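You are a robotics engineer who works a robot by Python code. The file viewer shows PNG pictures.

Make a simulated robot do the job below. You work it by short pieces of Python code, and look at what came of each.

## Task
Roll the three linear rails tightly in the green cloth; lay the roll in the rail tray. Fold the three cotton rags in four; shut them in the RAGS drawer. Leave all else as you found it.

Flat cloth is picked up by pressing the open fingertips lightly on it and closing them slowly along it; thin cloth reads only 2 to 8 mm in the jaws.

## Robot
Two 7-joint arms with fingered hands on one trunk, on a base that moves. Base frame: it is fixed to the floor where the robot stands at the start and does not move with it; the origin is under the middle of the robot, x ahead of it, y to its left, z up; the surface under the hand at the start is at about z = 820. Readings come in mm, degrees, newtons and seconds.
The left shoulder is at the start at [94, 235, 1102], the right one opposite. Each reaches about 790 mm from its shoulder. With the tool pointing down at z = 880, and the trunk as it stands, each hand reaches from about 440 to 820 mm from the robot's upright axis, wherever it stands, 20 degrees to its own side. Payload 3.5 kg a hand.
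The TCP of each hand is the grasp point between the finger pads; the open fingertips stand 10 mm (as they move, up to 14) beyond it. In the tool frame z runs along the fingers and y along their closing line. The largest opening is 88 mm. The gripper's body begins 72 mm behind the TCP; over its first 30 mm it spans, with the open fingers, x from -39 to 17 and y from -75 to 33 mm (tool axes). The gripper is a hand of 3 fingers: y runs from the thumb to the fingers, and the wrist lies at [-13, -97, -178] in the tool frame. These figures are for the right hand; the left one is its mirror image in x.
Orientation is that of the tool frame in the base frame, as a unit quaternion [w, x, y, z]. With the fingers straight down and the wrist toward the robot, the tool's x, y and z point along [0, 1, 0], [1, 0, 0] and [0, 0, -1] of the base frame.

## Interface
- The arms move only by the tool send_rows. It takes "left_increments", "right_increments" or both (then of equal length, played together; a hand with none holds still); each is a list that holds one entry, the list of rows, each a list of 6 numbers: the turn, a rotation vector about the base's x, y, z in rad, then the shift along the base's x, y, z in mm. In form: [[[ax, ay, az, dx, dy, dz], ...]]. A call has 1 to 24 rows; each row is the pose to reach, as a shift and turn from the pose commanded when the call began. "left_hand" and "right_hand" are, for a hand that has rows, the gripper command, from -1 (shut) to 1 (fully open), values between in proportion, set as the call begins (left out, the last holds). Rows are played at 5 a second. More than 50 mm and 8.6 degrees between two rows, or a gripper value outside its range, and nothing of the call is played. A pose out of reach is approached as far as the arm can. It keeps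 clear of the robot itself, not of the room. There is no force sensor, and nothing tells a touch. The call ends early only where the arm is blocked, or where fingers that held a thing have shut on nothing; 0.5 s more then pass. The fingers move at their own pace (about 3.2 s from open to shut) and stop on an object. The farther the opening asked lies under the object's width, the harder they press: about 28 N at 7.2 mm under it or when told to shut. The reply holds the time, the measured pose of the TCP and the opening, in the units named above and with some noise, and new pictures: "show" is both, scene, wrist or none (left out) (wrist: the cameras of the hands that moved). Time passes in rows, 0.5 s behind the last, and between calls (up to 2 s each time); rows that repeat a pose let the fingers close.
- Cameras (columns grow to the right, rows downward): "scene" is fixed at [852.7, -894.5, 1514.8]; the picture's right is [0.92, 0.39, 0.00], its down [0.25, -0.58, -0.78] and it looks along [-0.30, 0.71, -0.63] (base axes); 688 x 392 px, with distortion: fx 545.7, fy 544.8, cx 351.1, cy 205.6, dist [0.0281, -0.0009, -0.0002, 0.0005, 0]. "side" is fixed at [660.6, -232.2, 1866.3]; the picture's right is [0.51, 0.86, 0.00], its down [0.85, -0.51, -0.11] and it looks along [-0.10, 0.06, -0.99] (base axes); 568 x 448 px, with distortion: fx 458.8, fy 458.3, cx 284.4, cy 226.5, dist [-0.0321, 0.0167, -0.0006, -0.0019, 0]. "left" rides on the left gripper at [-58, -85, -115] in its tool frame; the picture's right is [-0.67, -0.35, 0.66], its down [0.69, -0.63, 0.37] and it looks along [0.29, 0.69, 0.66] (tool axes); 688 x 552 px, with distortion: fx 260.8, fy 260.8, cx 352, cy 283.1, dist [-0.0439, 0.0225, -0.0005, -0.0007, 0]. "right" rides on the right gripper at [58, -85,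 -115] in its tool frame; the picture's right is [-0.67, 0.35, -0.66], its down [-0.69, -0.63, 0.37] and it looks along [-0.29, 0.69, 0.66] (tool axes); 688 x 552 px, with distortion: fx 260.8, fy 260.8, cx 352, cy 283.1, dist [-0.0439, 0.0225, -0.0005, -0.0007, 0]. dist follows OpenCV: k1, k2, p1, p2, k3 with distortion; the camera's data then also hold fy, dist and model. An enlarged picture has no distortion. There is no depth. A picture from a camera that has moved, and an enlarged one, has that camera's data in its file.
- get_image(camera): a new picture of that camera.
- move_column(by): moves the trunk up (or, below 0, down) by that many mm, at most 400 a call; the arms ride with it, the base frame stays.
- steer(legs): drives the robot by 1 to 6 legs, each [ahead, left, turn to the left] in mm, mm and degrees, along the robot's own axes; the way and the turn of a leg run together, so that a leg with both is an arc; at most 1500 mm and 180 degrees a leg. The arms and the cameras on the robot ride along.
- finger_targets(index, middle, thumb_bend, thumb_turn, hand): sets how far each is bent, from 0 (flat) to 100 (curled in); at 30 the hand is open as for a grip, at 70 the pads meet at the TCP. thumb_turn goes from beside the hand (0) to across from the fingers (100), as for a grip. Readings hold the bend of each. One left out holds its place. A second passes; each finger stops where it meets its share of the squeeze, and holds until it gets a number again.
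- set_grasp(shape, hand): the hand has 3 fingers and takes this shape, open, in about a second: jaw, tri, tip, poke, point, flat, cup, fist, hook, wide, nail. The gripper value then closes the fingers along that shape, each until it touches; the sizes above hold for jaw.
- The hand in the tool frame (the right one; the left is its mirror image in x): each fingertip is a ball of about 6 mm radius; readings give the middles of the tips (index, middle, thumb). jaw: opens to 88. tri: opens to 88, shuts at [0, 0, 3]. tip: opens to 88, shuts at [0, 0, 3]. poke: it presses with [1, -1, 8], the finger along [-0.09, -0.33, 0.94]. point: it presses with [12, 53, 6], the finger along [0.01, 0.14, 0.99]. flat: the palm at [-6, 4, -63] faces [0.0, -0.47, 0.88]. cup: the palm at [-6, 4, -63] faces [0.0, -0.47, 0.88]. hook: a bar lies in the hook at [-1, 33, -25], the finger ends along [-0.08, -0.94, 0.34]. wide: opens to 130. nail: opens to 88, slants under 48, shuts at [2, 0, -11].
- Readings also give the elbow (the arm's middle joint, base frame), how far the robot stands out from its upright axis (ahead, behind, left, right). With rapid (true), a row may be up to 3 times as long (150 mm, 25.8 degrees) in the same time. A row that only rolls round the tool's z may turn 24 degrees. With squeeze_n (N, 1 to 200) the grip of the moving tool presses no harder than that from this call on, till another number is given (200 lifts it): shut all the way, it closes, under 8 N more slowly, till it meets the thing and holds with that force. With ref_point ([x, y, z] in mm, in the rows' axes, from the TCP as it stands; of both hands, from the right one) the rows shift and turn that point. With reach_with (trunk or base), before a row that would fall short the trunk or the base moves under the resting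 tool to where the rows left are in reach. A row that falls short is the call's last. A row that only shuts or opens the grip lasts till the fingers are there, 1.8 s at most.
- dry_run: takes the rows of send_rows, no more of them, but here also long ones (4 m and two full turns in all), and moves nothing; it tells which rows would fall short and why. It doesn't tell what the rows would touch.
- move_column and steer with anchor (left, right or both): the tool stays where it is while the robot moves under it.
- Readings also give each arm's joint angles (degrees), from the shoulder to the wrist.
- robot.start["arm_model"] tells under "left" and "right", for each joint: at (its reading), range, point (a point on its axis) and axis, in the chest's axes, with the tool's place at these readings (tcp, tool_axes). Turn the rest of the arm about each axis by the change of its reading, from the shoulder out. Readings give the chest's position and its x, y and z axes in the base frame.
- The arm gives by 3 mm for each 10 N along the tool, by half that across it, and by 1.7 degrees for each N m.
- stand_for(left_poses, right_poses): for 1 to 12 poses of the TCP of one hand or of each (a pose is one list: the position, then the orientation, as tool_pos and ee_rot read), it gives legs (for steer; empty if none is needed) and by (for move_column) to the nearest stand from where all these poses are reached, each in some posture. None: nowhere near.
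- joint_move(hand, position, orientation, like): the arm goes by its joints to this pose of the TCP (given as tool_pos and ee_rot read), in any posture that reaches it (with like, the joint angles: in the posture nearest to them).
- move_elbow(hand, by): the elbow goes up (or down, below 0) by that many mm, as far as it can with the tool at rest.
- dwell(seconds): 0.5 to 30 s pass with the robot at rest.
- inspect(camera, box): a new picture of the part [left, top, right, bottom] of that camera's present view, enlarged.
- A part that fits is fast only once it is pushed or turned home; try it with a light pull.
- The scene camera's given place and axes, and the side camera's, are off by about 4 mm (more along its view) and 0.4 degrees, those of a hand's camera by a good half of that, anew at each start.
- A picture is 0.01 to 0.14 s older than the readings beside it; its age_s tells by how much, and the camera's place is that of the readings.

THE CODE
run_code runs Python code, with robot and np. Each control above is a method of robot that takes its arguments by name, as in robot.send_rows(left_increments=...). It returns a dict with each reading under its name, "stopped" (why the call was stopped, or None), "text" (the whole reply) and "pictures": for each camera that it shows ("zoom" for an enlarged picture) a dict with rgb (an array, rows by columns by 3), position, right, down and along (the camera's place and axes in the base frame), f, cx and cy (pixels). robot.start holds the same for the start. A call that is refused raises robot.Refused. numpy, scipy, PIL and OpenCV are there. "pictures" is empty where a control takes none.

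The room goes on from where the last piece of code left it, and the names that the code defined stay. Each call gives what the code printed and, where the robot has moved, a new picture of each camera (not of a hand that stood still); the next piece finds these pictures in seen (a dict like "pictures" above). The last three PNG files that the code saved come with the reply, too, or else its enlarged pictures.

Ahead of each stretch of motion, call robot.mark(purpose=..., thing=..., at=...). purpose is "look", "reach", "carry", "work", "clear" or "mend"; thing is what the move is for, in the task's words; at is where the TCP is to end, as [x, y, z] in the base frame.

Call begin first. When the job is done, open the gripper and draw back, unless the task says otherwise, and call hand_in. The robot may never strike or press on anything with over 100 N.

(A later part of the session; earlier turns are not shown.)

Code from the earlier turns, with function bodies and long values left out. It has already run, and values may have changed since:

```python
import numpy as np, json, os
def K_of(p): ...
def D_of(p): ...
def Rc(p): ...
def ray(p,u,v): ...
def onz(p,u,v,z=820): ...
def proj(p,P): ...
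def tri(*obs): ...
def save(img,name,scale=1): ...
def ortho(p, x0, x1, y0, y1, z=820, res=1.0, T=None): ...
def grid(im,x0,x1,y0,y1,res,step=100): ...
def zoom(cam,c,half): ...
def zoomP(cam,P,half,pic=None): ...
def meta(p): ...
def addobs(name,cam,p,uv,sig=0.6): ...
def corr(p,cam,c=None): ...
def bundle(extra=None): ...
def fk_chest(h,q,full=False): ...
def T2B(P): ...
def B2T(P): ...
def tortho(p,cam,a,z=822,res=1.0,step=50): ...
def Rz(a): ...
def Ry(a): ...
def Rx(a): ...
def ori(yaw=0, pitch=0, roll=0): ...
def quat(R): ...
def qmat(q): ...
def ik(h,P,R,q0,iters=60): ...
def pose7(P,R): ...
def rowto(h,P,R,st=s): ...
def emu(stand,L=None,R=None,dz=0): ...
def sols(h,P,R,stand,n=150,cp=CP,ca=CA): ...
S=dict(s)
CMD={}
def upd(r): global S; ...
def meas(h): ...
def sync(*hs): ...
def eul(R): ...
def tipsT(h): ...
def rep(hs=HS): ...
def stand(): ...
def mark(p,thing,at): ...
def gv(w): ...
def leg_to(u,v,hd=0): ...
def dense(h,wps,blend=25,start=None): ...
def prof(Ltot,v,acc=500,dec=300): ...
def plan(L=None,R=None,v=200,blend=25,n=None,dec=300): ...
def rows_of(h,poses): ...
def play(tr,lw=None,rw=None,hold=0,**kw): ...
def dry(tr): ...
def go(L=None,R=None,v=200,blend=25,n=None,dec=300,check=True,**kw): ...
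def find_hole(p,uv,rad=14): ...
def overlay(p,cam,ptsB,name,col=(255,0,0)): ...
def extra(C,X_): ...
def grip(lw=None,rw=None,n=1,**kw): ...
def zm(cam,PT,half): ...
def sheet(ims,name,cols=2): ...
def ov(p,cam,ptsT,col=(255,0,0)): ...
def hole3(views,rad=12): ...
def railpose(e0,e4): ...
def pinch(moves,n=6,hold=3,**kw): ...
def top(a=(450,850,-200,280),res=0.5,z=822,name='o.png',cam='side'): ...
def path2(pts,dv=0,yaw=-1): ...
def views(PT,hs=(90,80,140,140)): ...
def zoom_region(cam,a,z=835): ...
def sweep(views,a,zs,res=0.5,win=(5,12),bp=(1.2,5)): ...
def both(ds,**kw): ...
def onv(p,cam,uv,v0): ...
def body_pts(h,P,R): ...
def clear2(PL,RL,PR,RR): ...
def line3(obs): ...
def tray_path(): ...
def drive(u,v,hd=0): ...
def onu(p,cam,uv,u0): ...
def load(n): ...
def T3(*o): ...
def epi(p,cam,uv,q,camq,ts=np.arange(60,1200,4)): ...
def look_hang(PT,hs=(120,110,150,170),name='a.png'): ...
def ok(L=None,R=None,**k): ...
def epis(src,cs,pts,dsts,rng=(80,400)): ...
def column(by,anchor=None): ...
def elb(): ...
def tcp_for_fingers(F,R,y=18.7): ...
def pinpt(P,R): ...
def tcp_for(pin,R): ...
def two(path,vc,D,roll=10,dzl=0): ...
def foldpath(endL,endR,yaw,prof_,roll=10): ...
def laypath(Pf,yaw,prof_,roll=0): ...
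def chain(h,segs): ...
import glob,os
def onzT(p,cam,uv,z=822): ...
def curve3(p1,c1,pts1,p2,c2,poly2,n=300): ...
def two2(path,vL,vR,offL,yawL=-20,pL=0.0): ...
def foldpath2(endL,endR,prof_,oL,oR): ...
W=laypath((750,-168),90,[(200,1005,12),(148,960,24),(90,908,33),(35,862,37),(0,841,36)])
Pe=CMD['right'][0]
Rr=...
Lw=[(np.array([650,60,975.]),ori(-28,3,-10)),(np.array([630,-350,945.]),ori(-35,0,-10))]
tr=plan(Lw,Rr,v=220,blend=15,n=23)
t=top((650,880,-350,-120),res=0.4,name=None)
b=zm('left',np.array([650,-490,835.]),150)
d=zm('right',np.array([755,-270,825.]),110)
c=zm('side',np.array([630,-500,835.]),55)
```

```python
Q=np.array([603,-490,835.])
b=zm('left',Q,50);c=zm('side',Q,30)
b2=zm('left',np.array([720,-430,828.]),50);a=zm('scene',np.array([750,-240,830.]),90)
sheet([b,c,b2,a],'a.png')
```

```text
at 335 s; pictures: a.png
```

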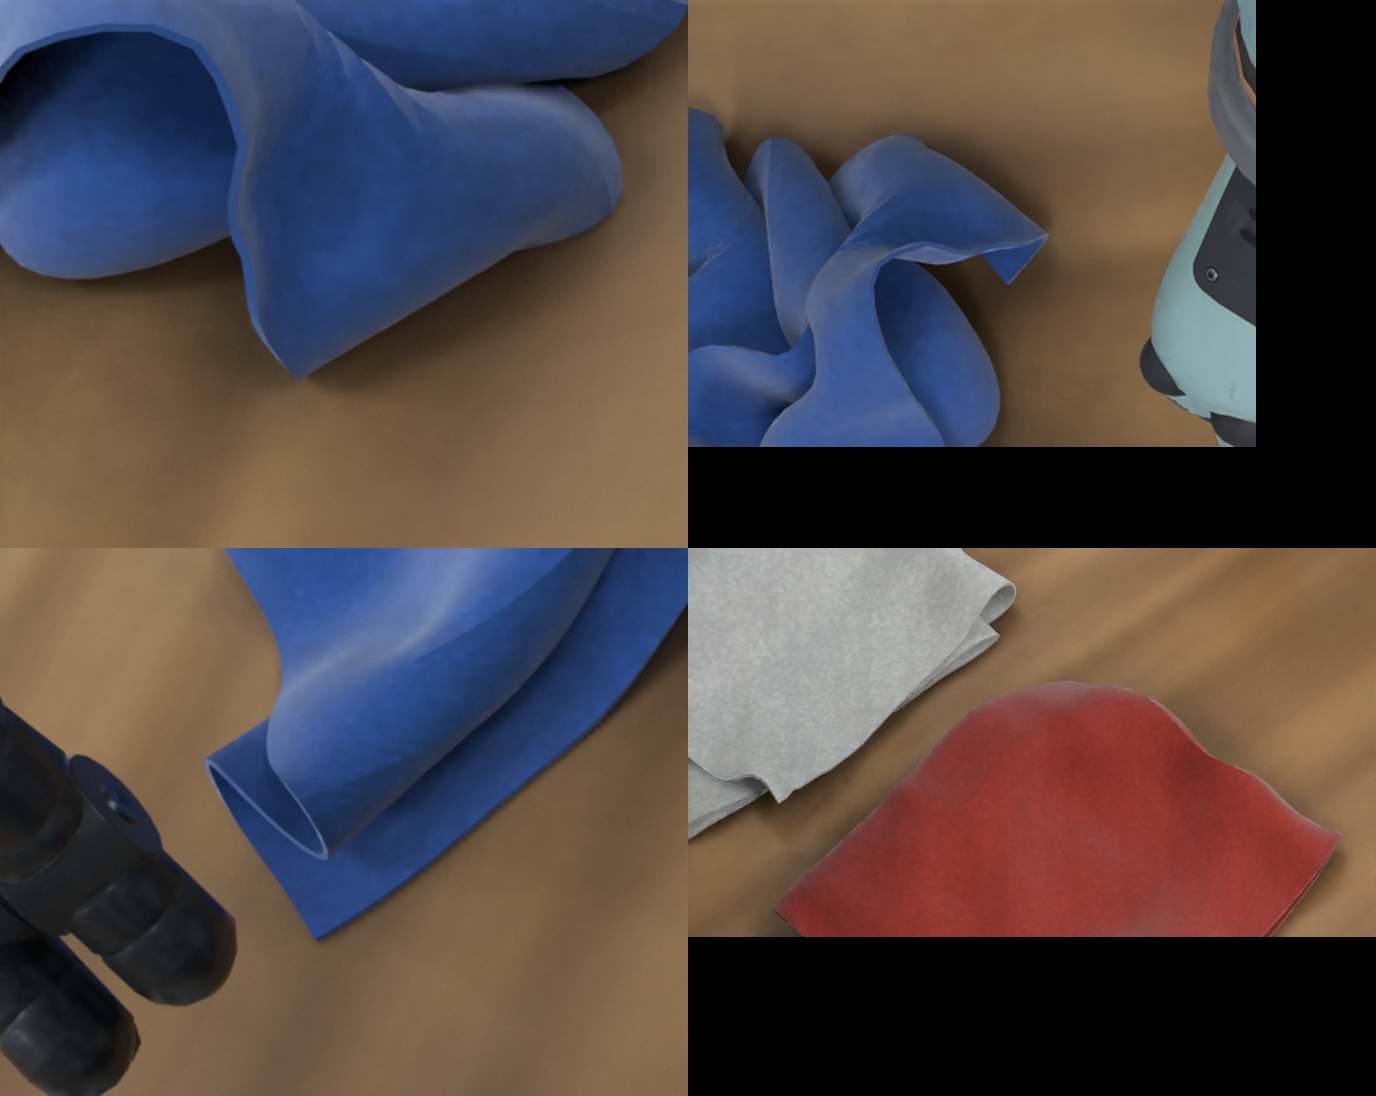

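```python
print('E0',T3((b,'left',(300,378)),(c,'side',(359,236))))
print('tip',onzT(c,'side',(320,283),822))
print('edge1');E=curve3(b,'left',[(275,348),(252,315),(243,275),(232,220),(238,160),(230,115),(200,55),(150,27),(60,42)],c,'side',[(359,236),(335,245),(305,251),(275,259),(250,264),(225,261),(205,258),(190,265),(186,300),(195,345),(215,385),(250,435)])
print('foldline');curve3(b,'left',[(380,332),(450,292),(520,250)],c,'side',[(359,236),(320,205),(280,175),(240,148),(215,135)]);
```

```text
E0 (array([ 606.6, -477.3,  828.4]), array([0., 0.]))
tip [ 616.24 -490.95  822.  ]
edge1
   (275, 348) [346. 241.] [ 608.2 -475.8  838. ] 0.0
   (252, 315) [331. 246.] [ 609.6 -474.9  847. ] 0.1
   (243, 275) [309. 250.] [ 610.5 -477.2  853.1] 0.0
   (232, 220) [278. 258.] [ 612.  -481.3  859.6] 0.0
   (238, 160) [241. 263.] [ 612.3 -487.6  864.1] 0.0
   (230, 115) [190. 321.] [ 622.8 -511.8  843.6] 0.0
   (200, 55) [188. 279.] [ 615.6 -491.9  879.7] 0.0
   (150, 27) [199. 261.] [ 613.7 -477.7  901.1] 0.0
   (60, 42) [230. 262.] [ 616.1 -463.   915.6] 0.0
foldline
   (380, 332) [322. 207.] [ 598.3 -485.   829.9] 0.0
   (450, 292) [290. 183.] [ 591.4 -492.   830.2] 0.0
   (520, 250) [258. 160.] [ 584.9 -499.3  830.4] 0.0
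at 335 s; pictures: none, as the robot has not moved
```

```python
R=ori(-27,0,-55);Gp=np.array([603.5,-489,840.]);P=Gp-3*R[:,2]+1*R[:,1]-1.5*R[:,0]
print(P,np.round(R.T,2))
tr=plan(L=[(P-50*R[:,2],R),(P,R)],v=130,blend=15,dec=120)
if dry(tr):
    mark('reach','blue cotton rag (corner)',P)
    play(tr,lw=26);elb();print(tipsT('left'))
    b=zm('left',Gp,100);c=zm('side',Gp,35);sheet([b,c],'a.png')
```

```text
[ 605.116 -488.031  842.949] [[ 0.26  0.51 -0.82]
 [ 0.89 -0.45  0.  ]
 [-0.37 -0.73 -0.57]]
dry(15 rows): every row is in reach
left joints allow a turn about the tool's z of: [40.0, -30.0]
L t=338.3 [ 605.6 -488.7  842.2] ypr [-27.   -0.3 -54.7] dev [ 0.5 -0.6 -0.7] w 25.9 bend [58.0, 58.0, 58.0, 100.0] q [ 56  -7 -74  59  43 -19  82]
elbows [[502.0, -42.0, 1009.0], [547.0, -569.0, 1133.0]]
[[ 619.745 -501.883  844.162]
 [ 623.726 -494.655  832.849]
 [ 588.051 -481.958  841.423]]
at 338 s; pictures: scene, left, side, a.png
```

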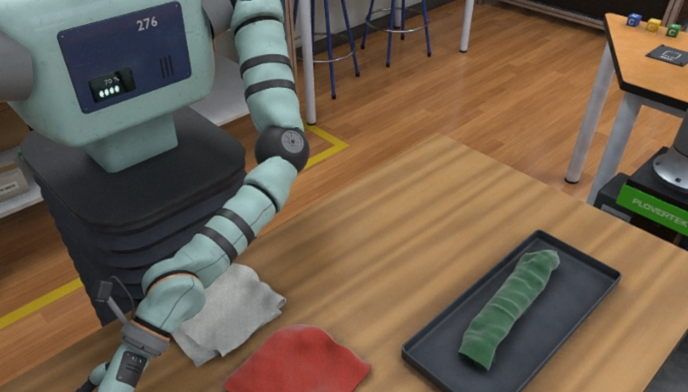

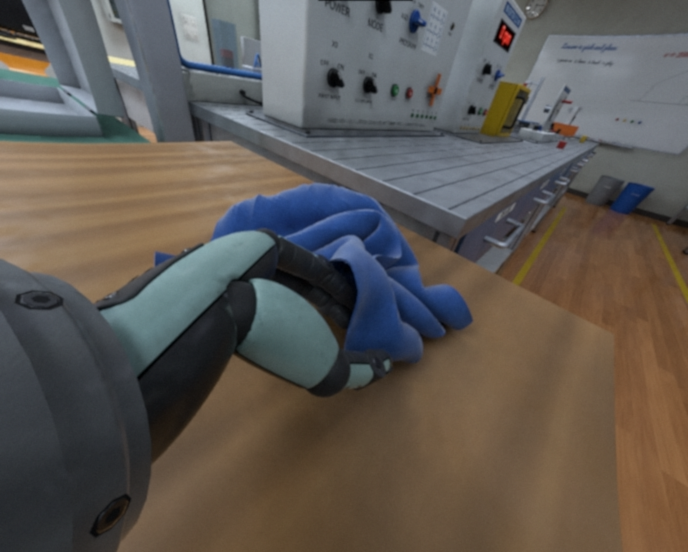

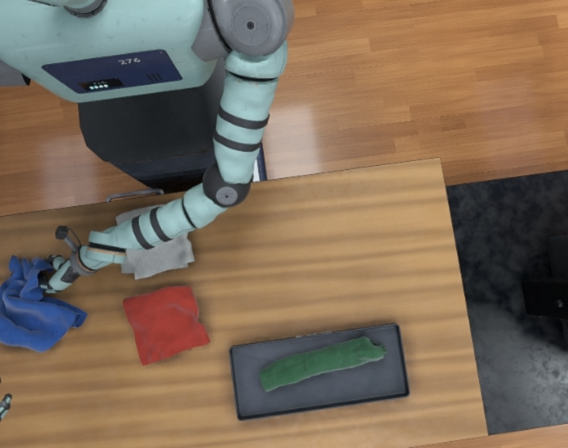

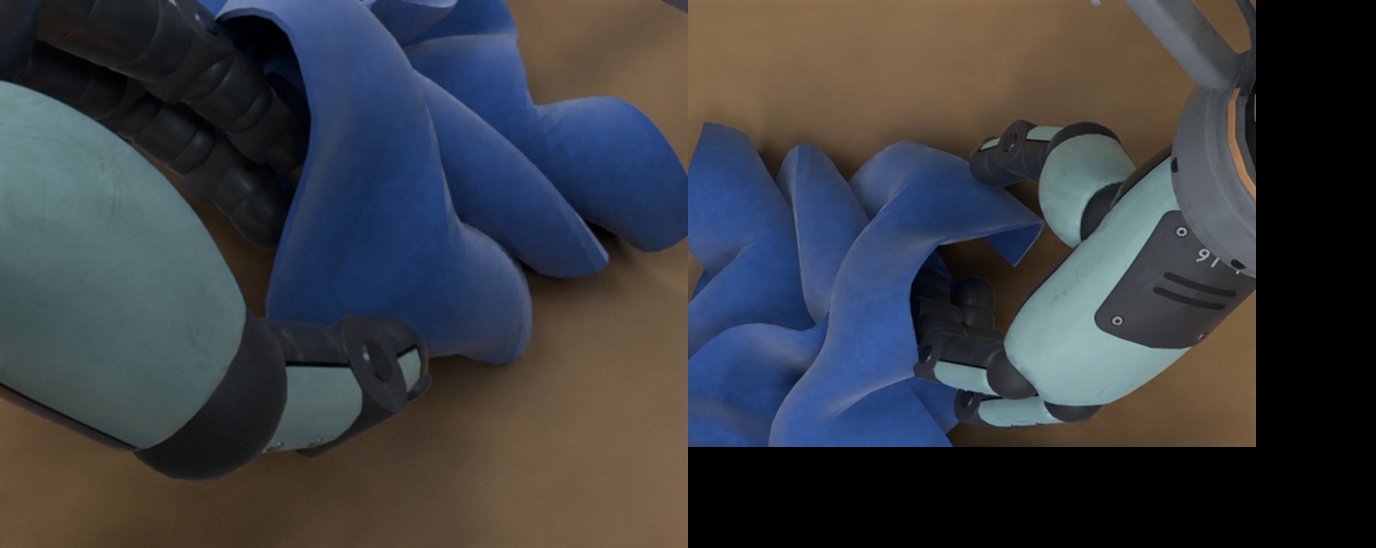

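```python
pinch({'left':(-1.5,-5,-0.5)},n=3,hold=3);print(S['left_fingertips'])
b=zm('left',Gp,100);c=zm('side',Gp,35)
Pc=CMD['left'][0]
W=[(Pc+[0,0,60],ori(-27,0,-48)),(np.array([625,-500,1030.]),ori(-27,-6,-25)),(np.array([640,-470,1210.]),ori(-30,-15,-5)),(np.array([670,-380,1305.]),ori(-35,-20,0)),(np.array([700,-170,1310.]),ori(-50,-20,0))]
tr=plan(L=W,v=170);print(dry(tr),[round(clear2(*l,*CMD['right'])) for l in tr['left']])
sheet([b,c],'a.png')
```

```text
left joints allow a turn about the tool's z of: [40.0, -30.0]
L t=339.9 [ 604.5 -493.   841.6] ypr [-26.9  -0.2 -54.6] dev [ 0.9  0.1 -0.8] w 0.0 bend [70.0, 71.0, 70.0, 100.0] q [ 58  -7 -77  58  40 -17  87]
[[-4.1, 2.5, 2.4], [8.9, 1.7, 4.2], [0.1, -10.3, 4.2]]
dry(24 rows): every row is in reach
True [218, 203, 188, 178, 173, 166, 153, 145, 143, 146, 155, 170, 189, 212, 236, 262, 286, 310, 335, 361, 389, 414, 430, 436]
at 340 s; pictures: scene, left, side, a.png
```

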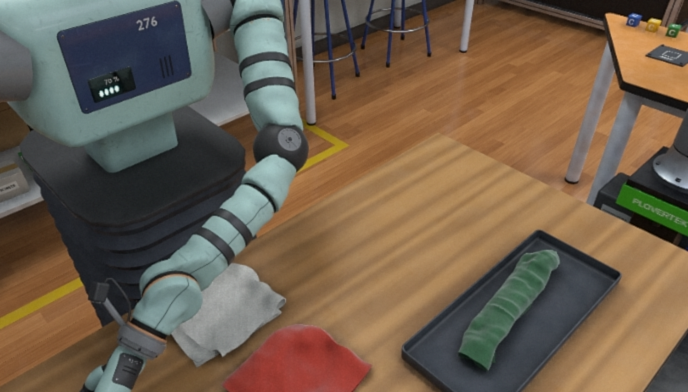

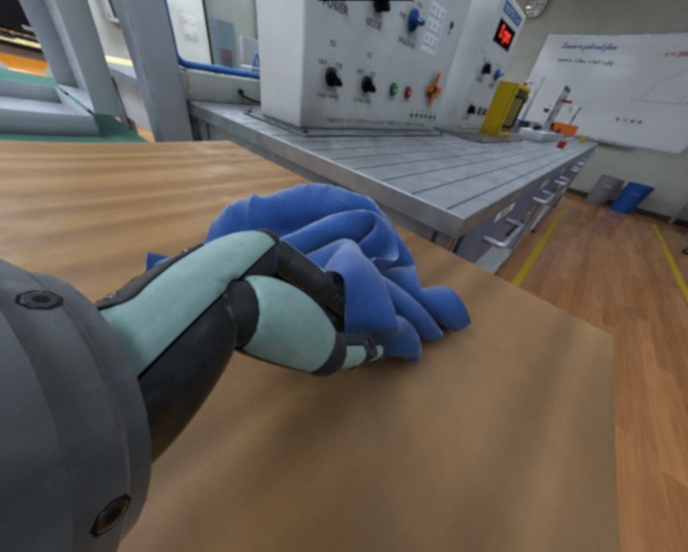

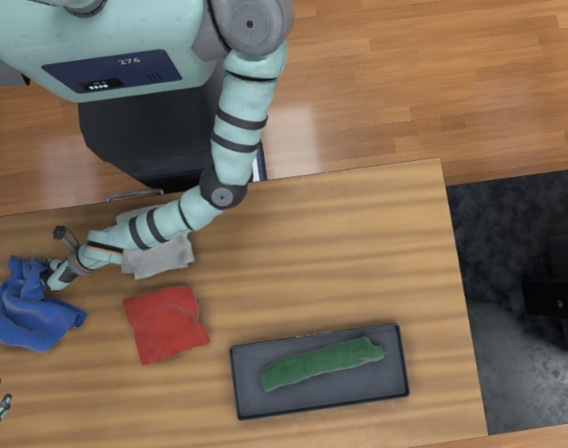

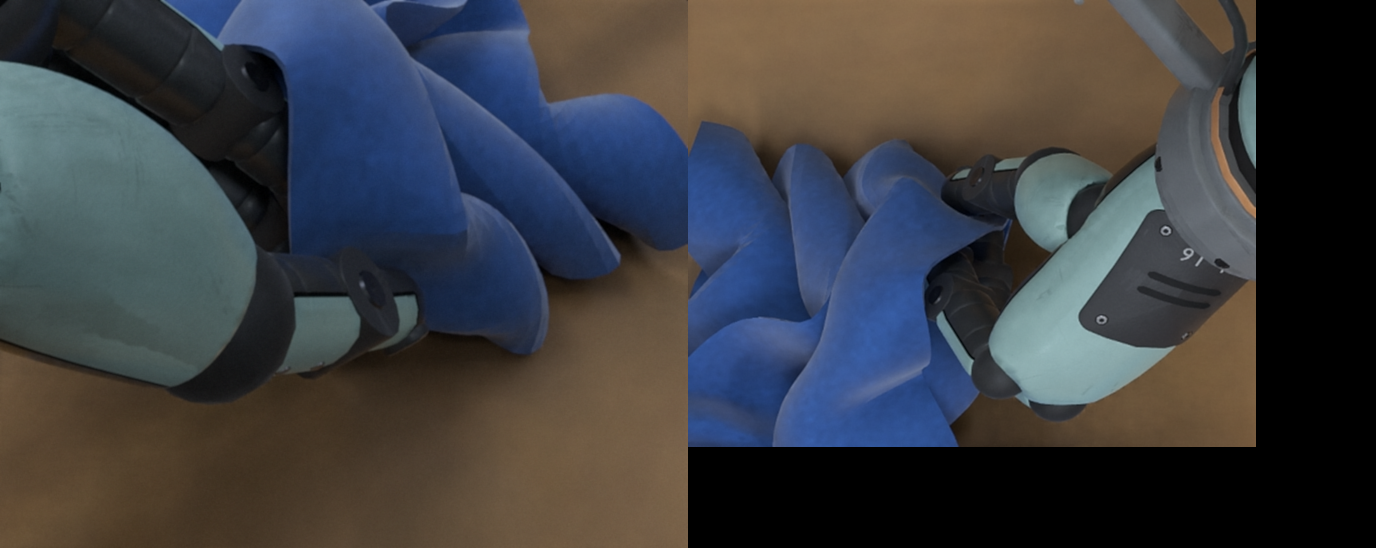

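```python
W=[(Pc+[0,2,60],ori(-27,0,-48)),(np.array([620,-470,1030.]),ori(-30,-6,-25)),(np.array([640,-430,1210.]),ori(-40,-15,-5)),(np.array([670,-340,1305.]),ori(-62,-20,0)),(np.array([700,-150,1305.]),ori(-110,-20,0))]
tr=plan(L=W,v=170,dec=120);N=len(tr['left'])
t2=plan(R=[(np.array([730,-320,1055.]),ori(30,0,70))],n=9)['right']
tr['right']=[CMD['right']]*(N-len(t2))+t2
print(N,[round(l[0][1]-r[0][1]) for l,r in zip(tr['left'],tr['right'])])
if dry(tr):
    mark('work','blue cotton rag (hang by a corner)',W[-1][0])
    play(tr);elb();print(S['left_fingertips']);upd(robot.dwell(seconds=2.5))
    a,c,b,d=look_hang(np.array([690,-170,1050.]),(130,70,150,170))
```

```text
27 [-3, -2, 2, 7, 12, 18, 24, 32, 39, 46, 54, 65, 85, 108, 130, 153, 177, 202, 219, 225, 220, 211, 199, 186, 177, 172, 170]
dry(27 rows): every row is in reach
left joints allow a turn about the tool's z of: [90.0, -70.0]
right joints allow a turn about the tool's z of: [90.0, 0.0]
left joints allow a turn about the tool's z of: [0.0, -160.0]
right joints allow a turn about the tool's z of: [100.0, -60.0]
L t=347.5 [ 700.3 -150.1 1305.1] ypr [-110.1  -20.1    0.1] dev [ 0.3 -0.1  0.1] w 0.0 bend [71.0, 72.0, 71.0, 100.0] q [  93   37  -30   69  163 -116   -4]
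R t=347.5 [ 730.3 -319.7 1055.6] ypr [30.3 -0.1 70.1] dev [0.3 0.3 0.6] w 23.4 bend [60.0, 60.0, 59.0, 100.0] q [ 37  43 -14  89 136 -82  40]
elbows [[589.0, 129.0, 1256.0], [465.0, -596.0, 1029.0]]
[[-5.8, 1.0, 3.2], [9.7, -0.4, 2.7], [2.2, -4.0, 0.6]]
at 350 s; pictures: scene, right, left, side, a.png
```

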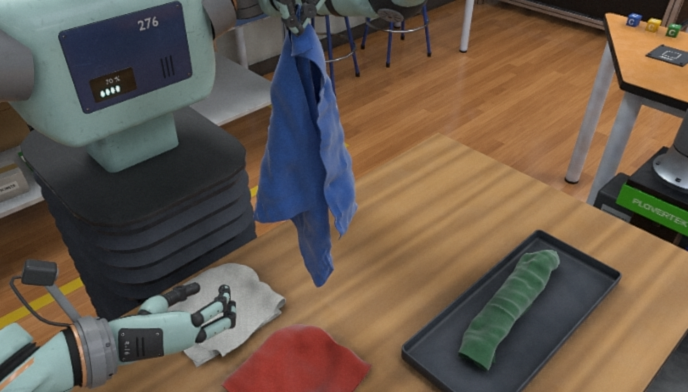

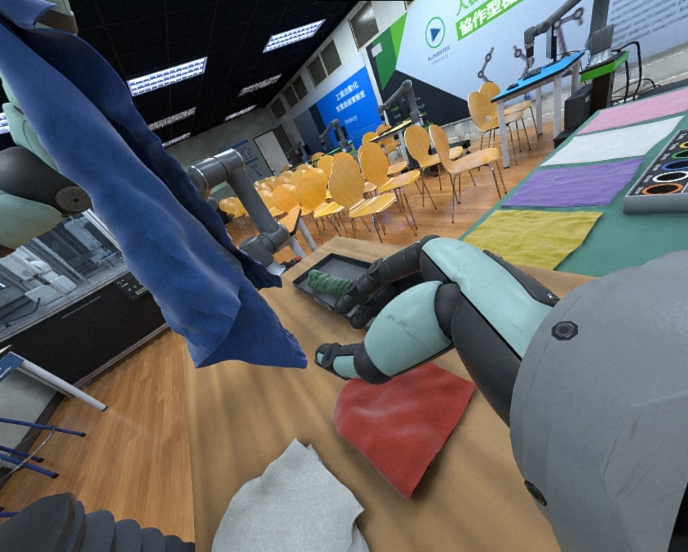

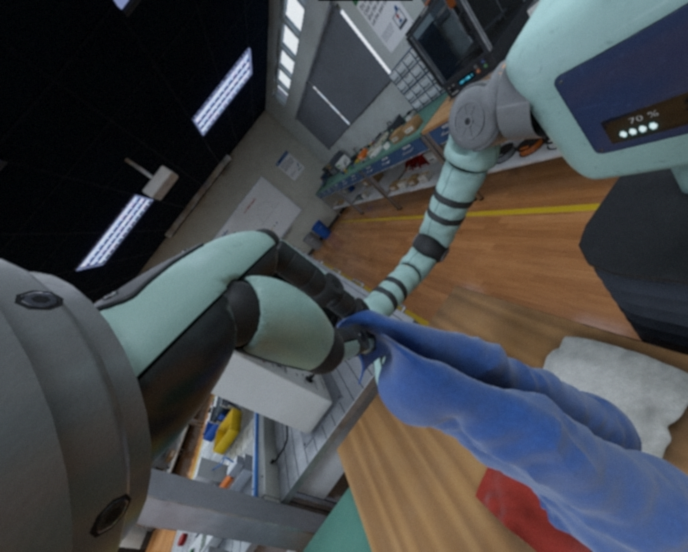

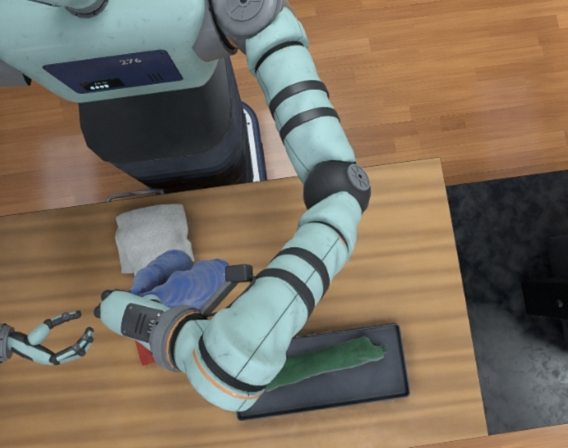

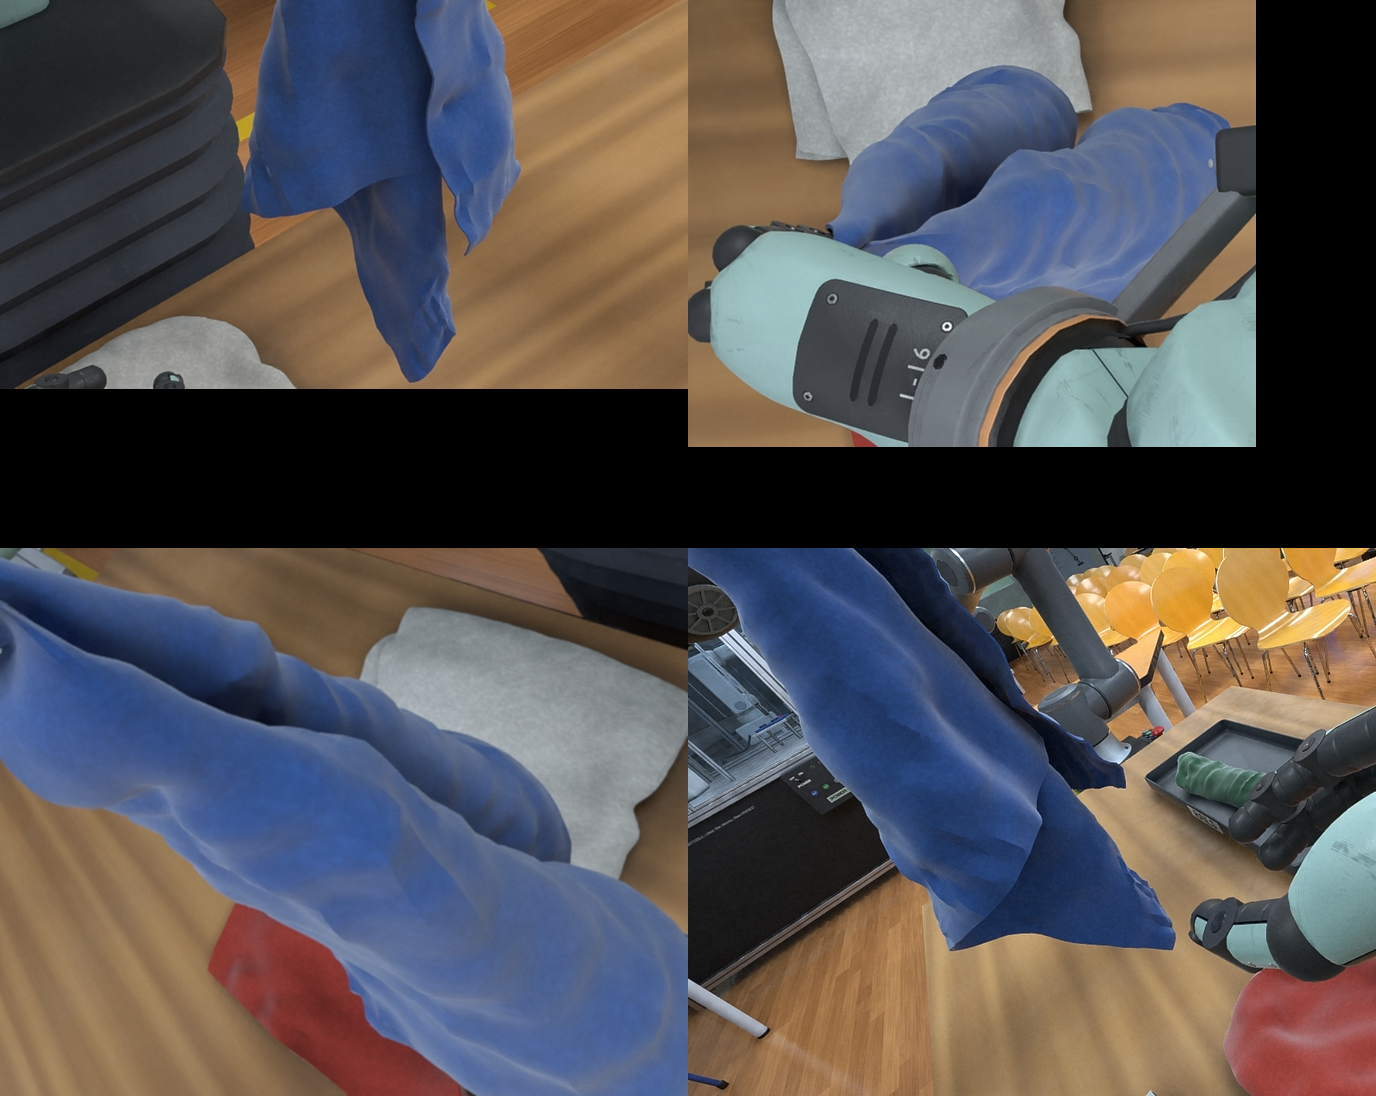

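```python
a2=robot.inspect(camera='scene',box=[210,10,410,123])['pictures']['zoom']
a=robot.inspect(camera='scene',box=[210,125,410,238])['pictures']['zoom']
d2=robot.inspect(camera='right',box=[0,10,250,210])['pictures']['zoom']
d=robot.inspect(camera='right',box=[110,180,350,380])['pictures']['zoom']
sheet([a2,d2,a,d],'a.png')
```

```text
at 351 s; pictures: a.png
```

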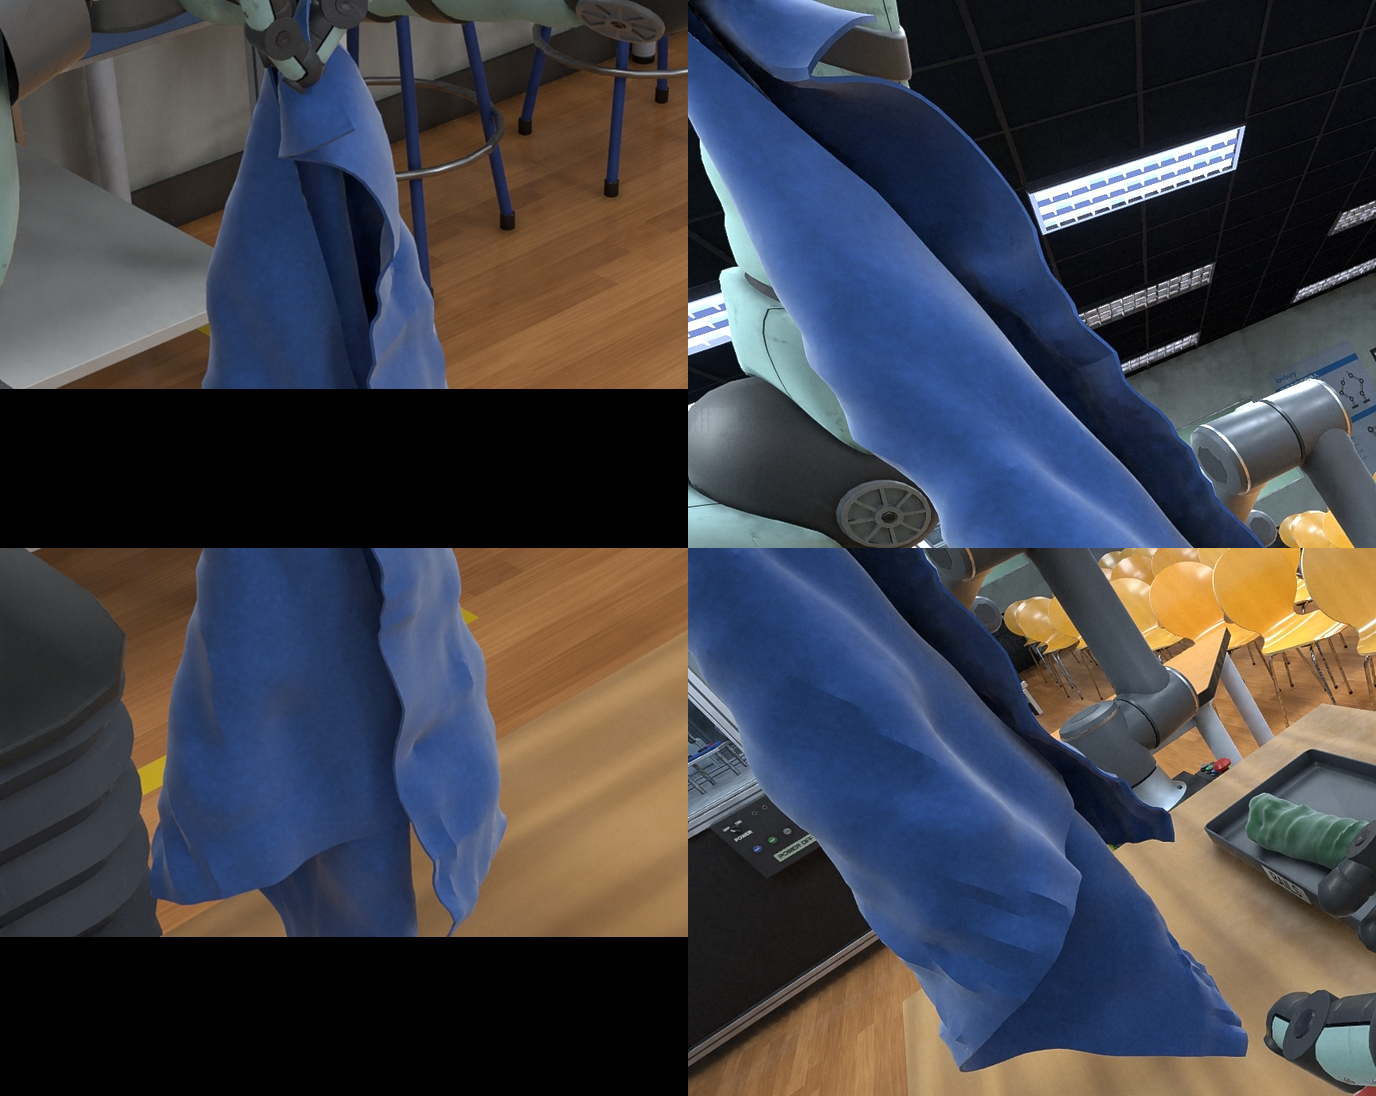

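```python
Q=np.array([735,-150,1025.])
a=zm('scene',Q,40);d=zm('right',Q,55);c=zm('side',Q,45);b=zm('left',Q,110)
sheet([a,d,c,b],'a.png')
```

```text
at 351 s; pictures: a.png
```

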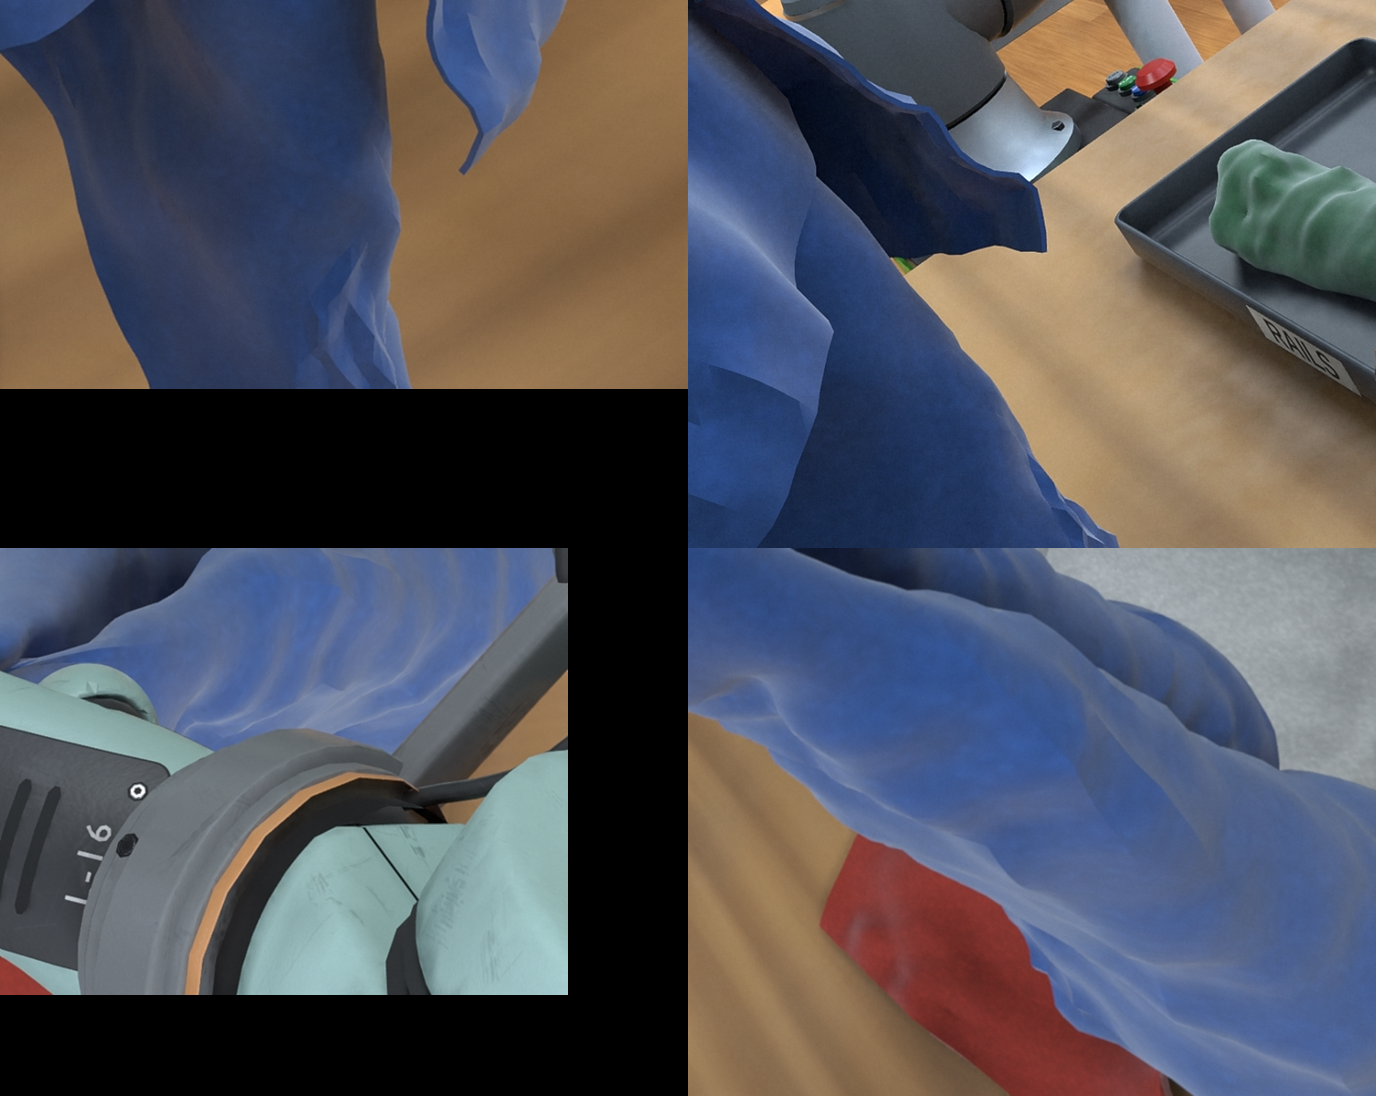

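```python
pin=pinpt(*meas('left'))
C2,e=T3((a,'scene',(463,173)),(d,'right',(357,251)));print('C2',C2,e,np.linalg.norm(C2-pin))
print('edge2');curve3(a,'scene',[(480,132),(466,103),(440,70),(429,30),(431,2)],d,'right',[(357,251),(352,215),(345,187),(330,176),(290,166),(262,135),(245,110),(195,96),(160,62),(110,35),(70,0)])
print('edge4');curve3(a,'scene',[(480,153),(497,130),(520,112),(535,85),(541,45),(562,10)],d,'right',[(357,251),(310,246),(270,254),(235,253),(205,259),(150,262)])
print('lowest',T3((a,'scene',(352,250)),(d,'right',(338,440))))
```

```text
C2 [ 740.6 -131.4 1021.3] [0.5 0.5] 282.69063737455537
edge2
   (480, 132) [342. 185.] [ 745.9 -132.5 1034.7] 0.0
   (466, 103) [319. 173.] [ 743.4 -133.1 1039.6] 0.1
   (440, 70) [291. 166.] [ 739.4 -134.7 1044.7] 0.0
   (429, 30) [264. 138.] [ 738.3 -135.8 1052.8] 0.0
   (431, 2) [248. 114.] [ 738.4 -135.4 1058.3] 0.0
edge4
   (480, 153) [337. 249.] [ 738.7 -126.  1021.4] 0.0
   (497, 130) [321. 247.] [ 736.8 -120.5 1021.7] 0.0
   (520, 112) [309. 246.] [ 735.7 -114.4 1020.9] 0.0
   (535, 85) [287. 251.] [ 732.2 -107.7 1020.4] 0.0
   (541, 45) [255. 254.] [ 726.9 -101.3 1021.7] 0.0
   (562, 10) [229. 254.] [ 723.1  -92.8 1021.8] 0.0
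lowest (array([ 715.5, -133.5,  989.9]), array([0.3, 0.3]))
at 351 s; pictures: none, as the robot has not moved
```

```python
e4=np.array([-.38,.925,0]);nn=np.array([.925,.38,0])
Gp=np.array([735.5,-116,1040.]);R=ori(22,0,82)
P=Gp+6*nn-3*R[:,2]
tr=plan(R=[(P-55*R[:,2],R),(P,R)],v=130,blend=20,dec=80)
if dry(tr):
    mark('reach','blue cotton rag (second corner)',P)
    play(tr,rw=30);elb();print(tipsT('right'))
    a=zm('scene',Gp,45);d=zm('right',Gp,100);sheet([a,d],'a.png')
```

```text
dry(13 rows): every row is in reach
right joints allow a turn about the tool's z of: [120.0, -80.0]
R t=354.9 [ 742.3 -117.2 1040.3] ypr [22.3 -0.2 82.1] dev [ 0.1 -0.7 -0.1] w 31.1 bend [56.0, 56.0, 56.0, 100.0] q [ 41  19 -26  89 106 -51  45]
elbows [[589.0, 129.0, 1256.0], [489.0, -479.0, 981.0]]
[[ 760.033 -105.884 1044.884]
 [ 760.93  -107.703 1030.324]
 [ 720.58  -123.242 1040.374]]
at 355 s; pictures: scene, right, side, a.png
```

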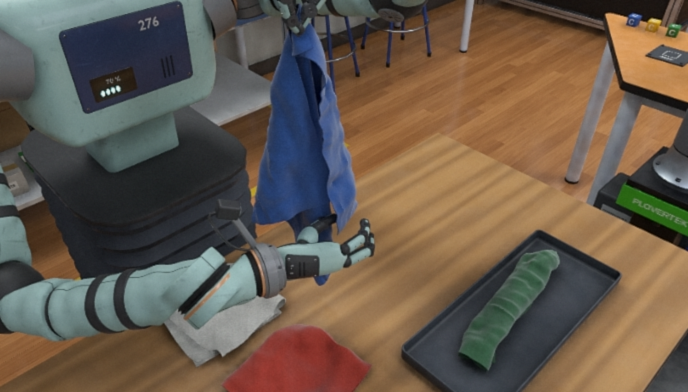

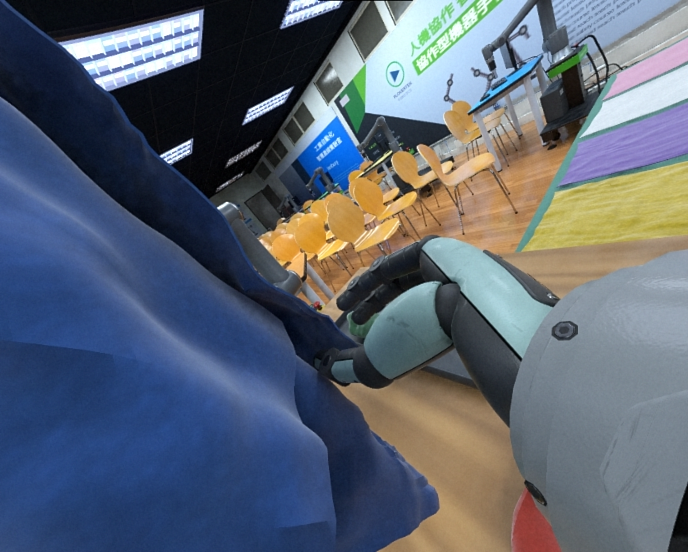

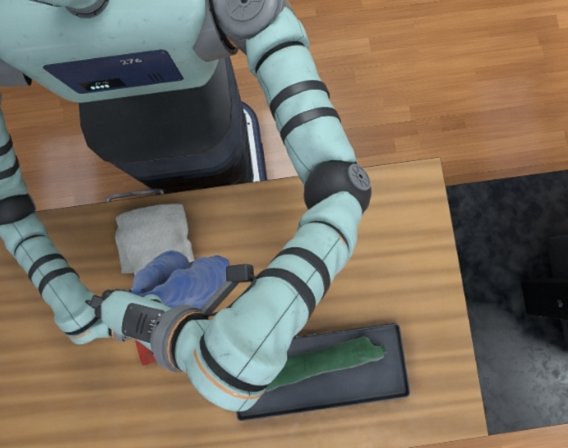

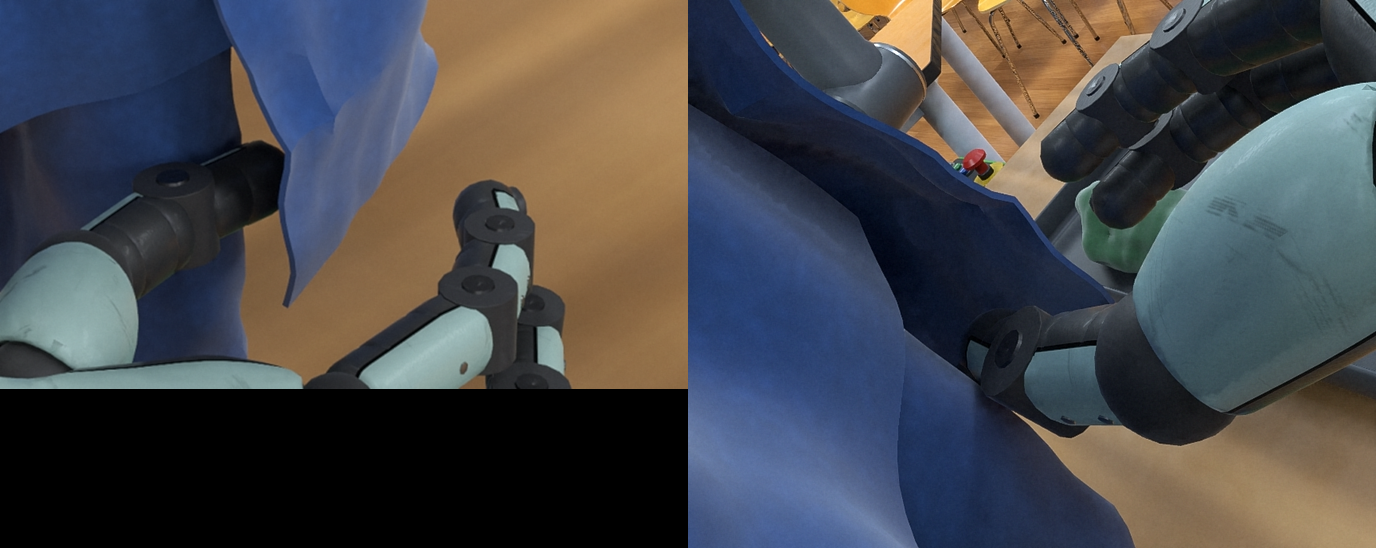

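```python
pinch({'right':(-4,0,0)},n=3,hold=4);print(S['right_fingertips'])
a=zm('scene',Gp,45);d=zm('right',Gp,100);sheet([a,d],'a.png')
print(np.linalg.norm(pinpt(*meas('left'))-pinpt(*meas('right'))))
pl=robot.start['pictures']['left']
print('leg foot',onzT(pl,'left',(511,370),0),'black base corner',onzT(pl,'left',(483,392),0),onzT(pl,'left',(325,412),60))
```

```text
right joints allow a turn about the tool's z of: [120.0, -90.0]
R t=357.0 [ 739.  -116.4 1040.7] ypr [22.3 -0.2 82.1] dev [0.9 0.1 0.3] w 0.0 bend [70.0, 71.0, 70.0, 100.0] q [ 40  19 -27  90 106 -51  46]
[[5.5, 2.9, 4.4], [-9.6, 2.0, 4.4], [-1.4, -7.8, 4.2]]
264.54864010366816
leg foot [510.035 388.509   0.   ] black base corner [455.13 503.49   0.  ] [ 472.828 1268.481   60.   ]
at 357 s; pictures: scene, right, side, a.png
```

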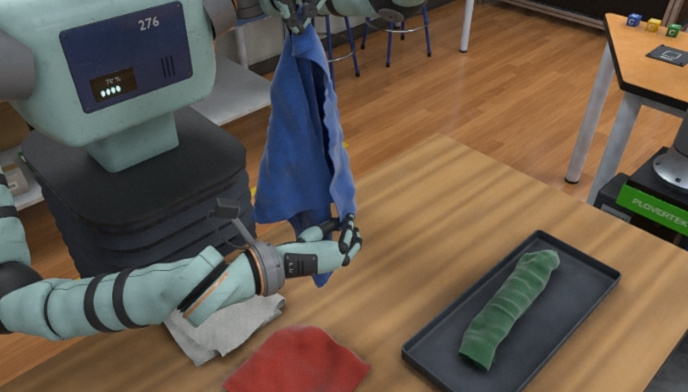

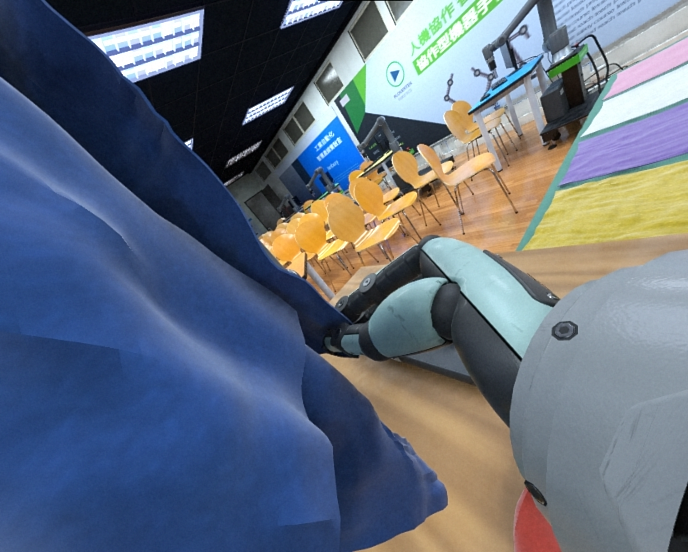

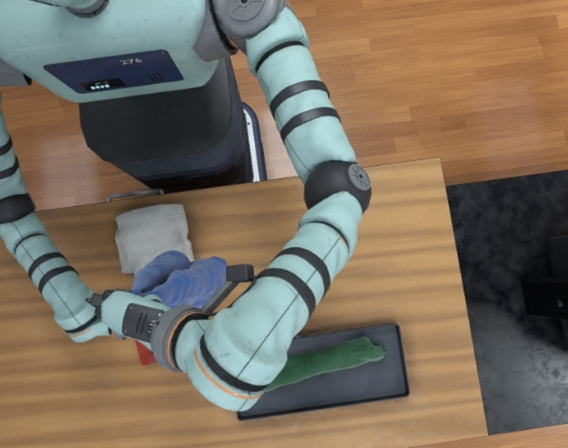

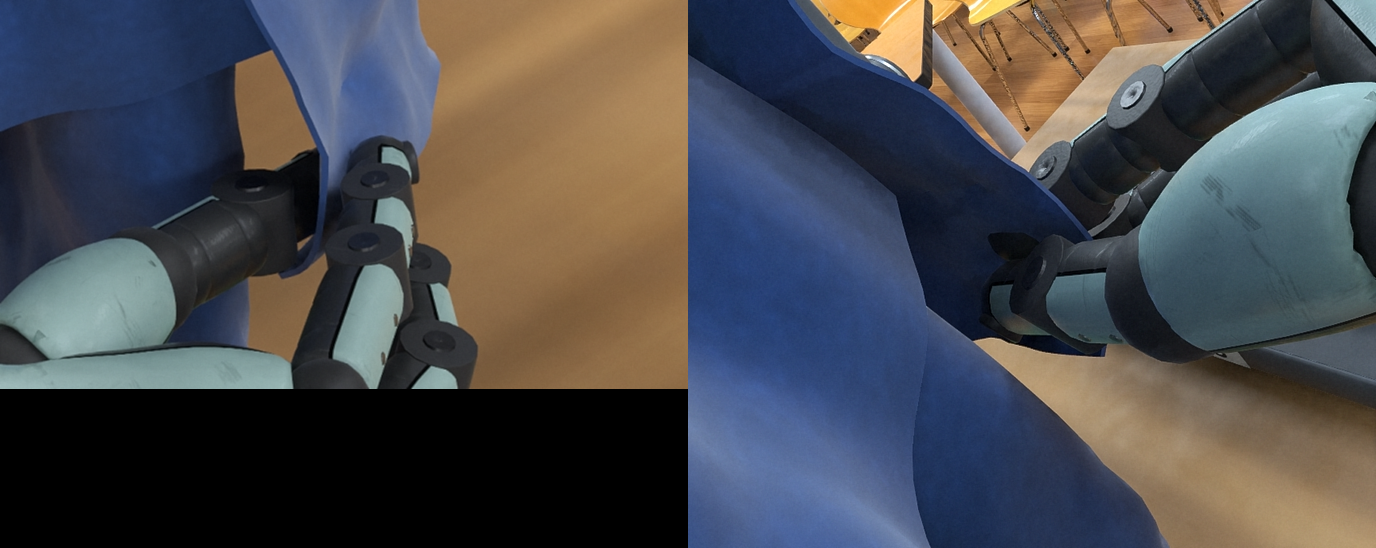

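```python
st=stand();off=np.array([222-st[0],180-st[1],0])
def two3(path,vL,vR,offL,off=np.zeros(3)):
    L=[];R=[]
    for (u,z,p,oL) in path:
        RL=ori(*oL);RR=ori(0,p,10)
        L.append((tcp_for(np.array([u+offL[0],vL,z+offL[1]])-off,RL),RL));R.append((tcp_for(np.array([u,vR,z])-off,RR),RR))
    return L,R
for oLs in [((-75,-20,15),(-70,-15,10),(-70,-15,0)),((-90,-25,25),(-85,-20,15),(-85,-20,0))]:
    L,R=two3([(785,1160,0,oLs[0]),(672,1054,6,oLs[0]),(560,945,16,oLs[1]),(640,942,24,oLs[1]),(750,842,36,oLs[2])],215,-43,(0,-10),off)
    print(oLs,dry(plan(L,R)))
```

```text
dry(27 rows): every row is in reach
((-75, -20, 15), (-70, -15, 10), (-70, -15, 0)) True
dry(27 rows): every row is in reach
((-90, -25, 25), (-85, -20, 15), (-85, -20, 0)) True
at 359 s; pictures: scene, side
```

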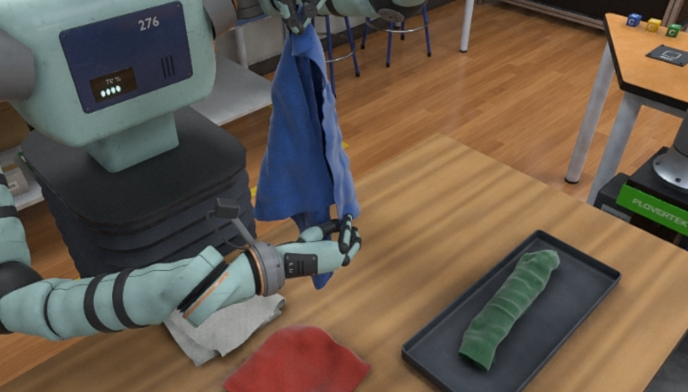

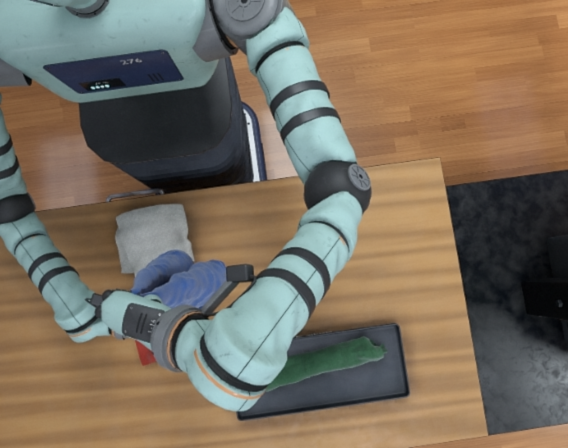

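```python
fs=sorted(glob.glob('pics/*_right.png'),key=lambda f:int(f[5:].split('_')[0]))
def findpic(P,cam='right'):
    best=None
    for f in fs:
        j=json.load(open(f[:-4]+'.json'));dd=np.linalg.norm(B2T(np.array(j['position']))-P)
        if best is None or dd<best[0]: best=(dd,f[5:-4])
    return best
def camT(P,o): return np.array(P)+ori(*o)@np.array([58,-85,-115.])
n1=findpic(camT((831.4,-492.8,1019.8),(28.3,0,55)));n2=findpic(camT((734,-134.6,985),(35,0.5,68)));n3=findpic(camT((655,-494.5,1010),(35.6,0,55)));print(n1,n2,n3)
p1=load(n1[1]);p2=load(n2[1]);p3=load(n3[1])
print('base',T3((p1,'right',(190,222)),(p2,'right',(285,255))),'top',T3((p1,'right',(158,100)),(p2,'right',(243,125))),'end',T3((p1,'right',(115,140)),(p2,'right',(205,165))))
```

```text
(np.float64(1.1636718934269865), '1157_right') (np.float64(0.5660967202263679), '722_right') (np.float64(1.6497529329067115), '922_right')
base (array([871.8, 780.3, 737.6]), array([18.9, 18.9])) top (array([1078.8, 1230.9, 1222.7]), array([3.3, 3.3])) end (array([ 800.2,  792.2, 1118.9]), array([12.8, 12.8]))
at 359 s; pictures: none, as the robot has not moved
```

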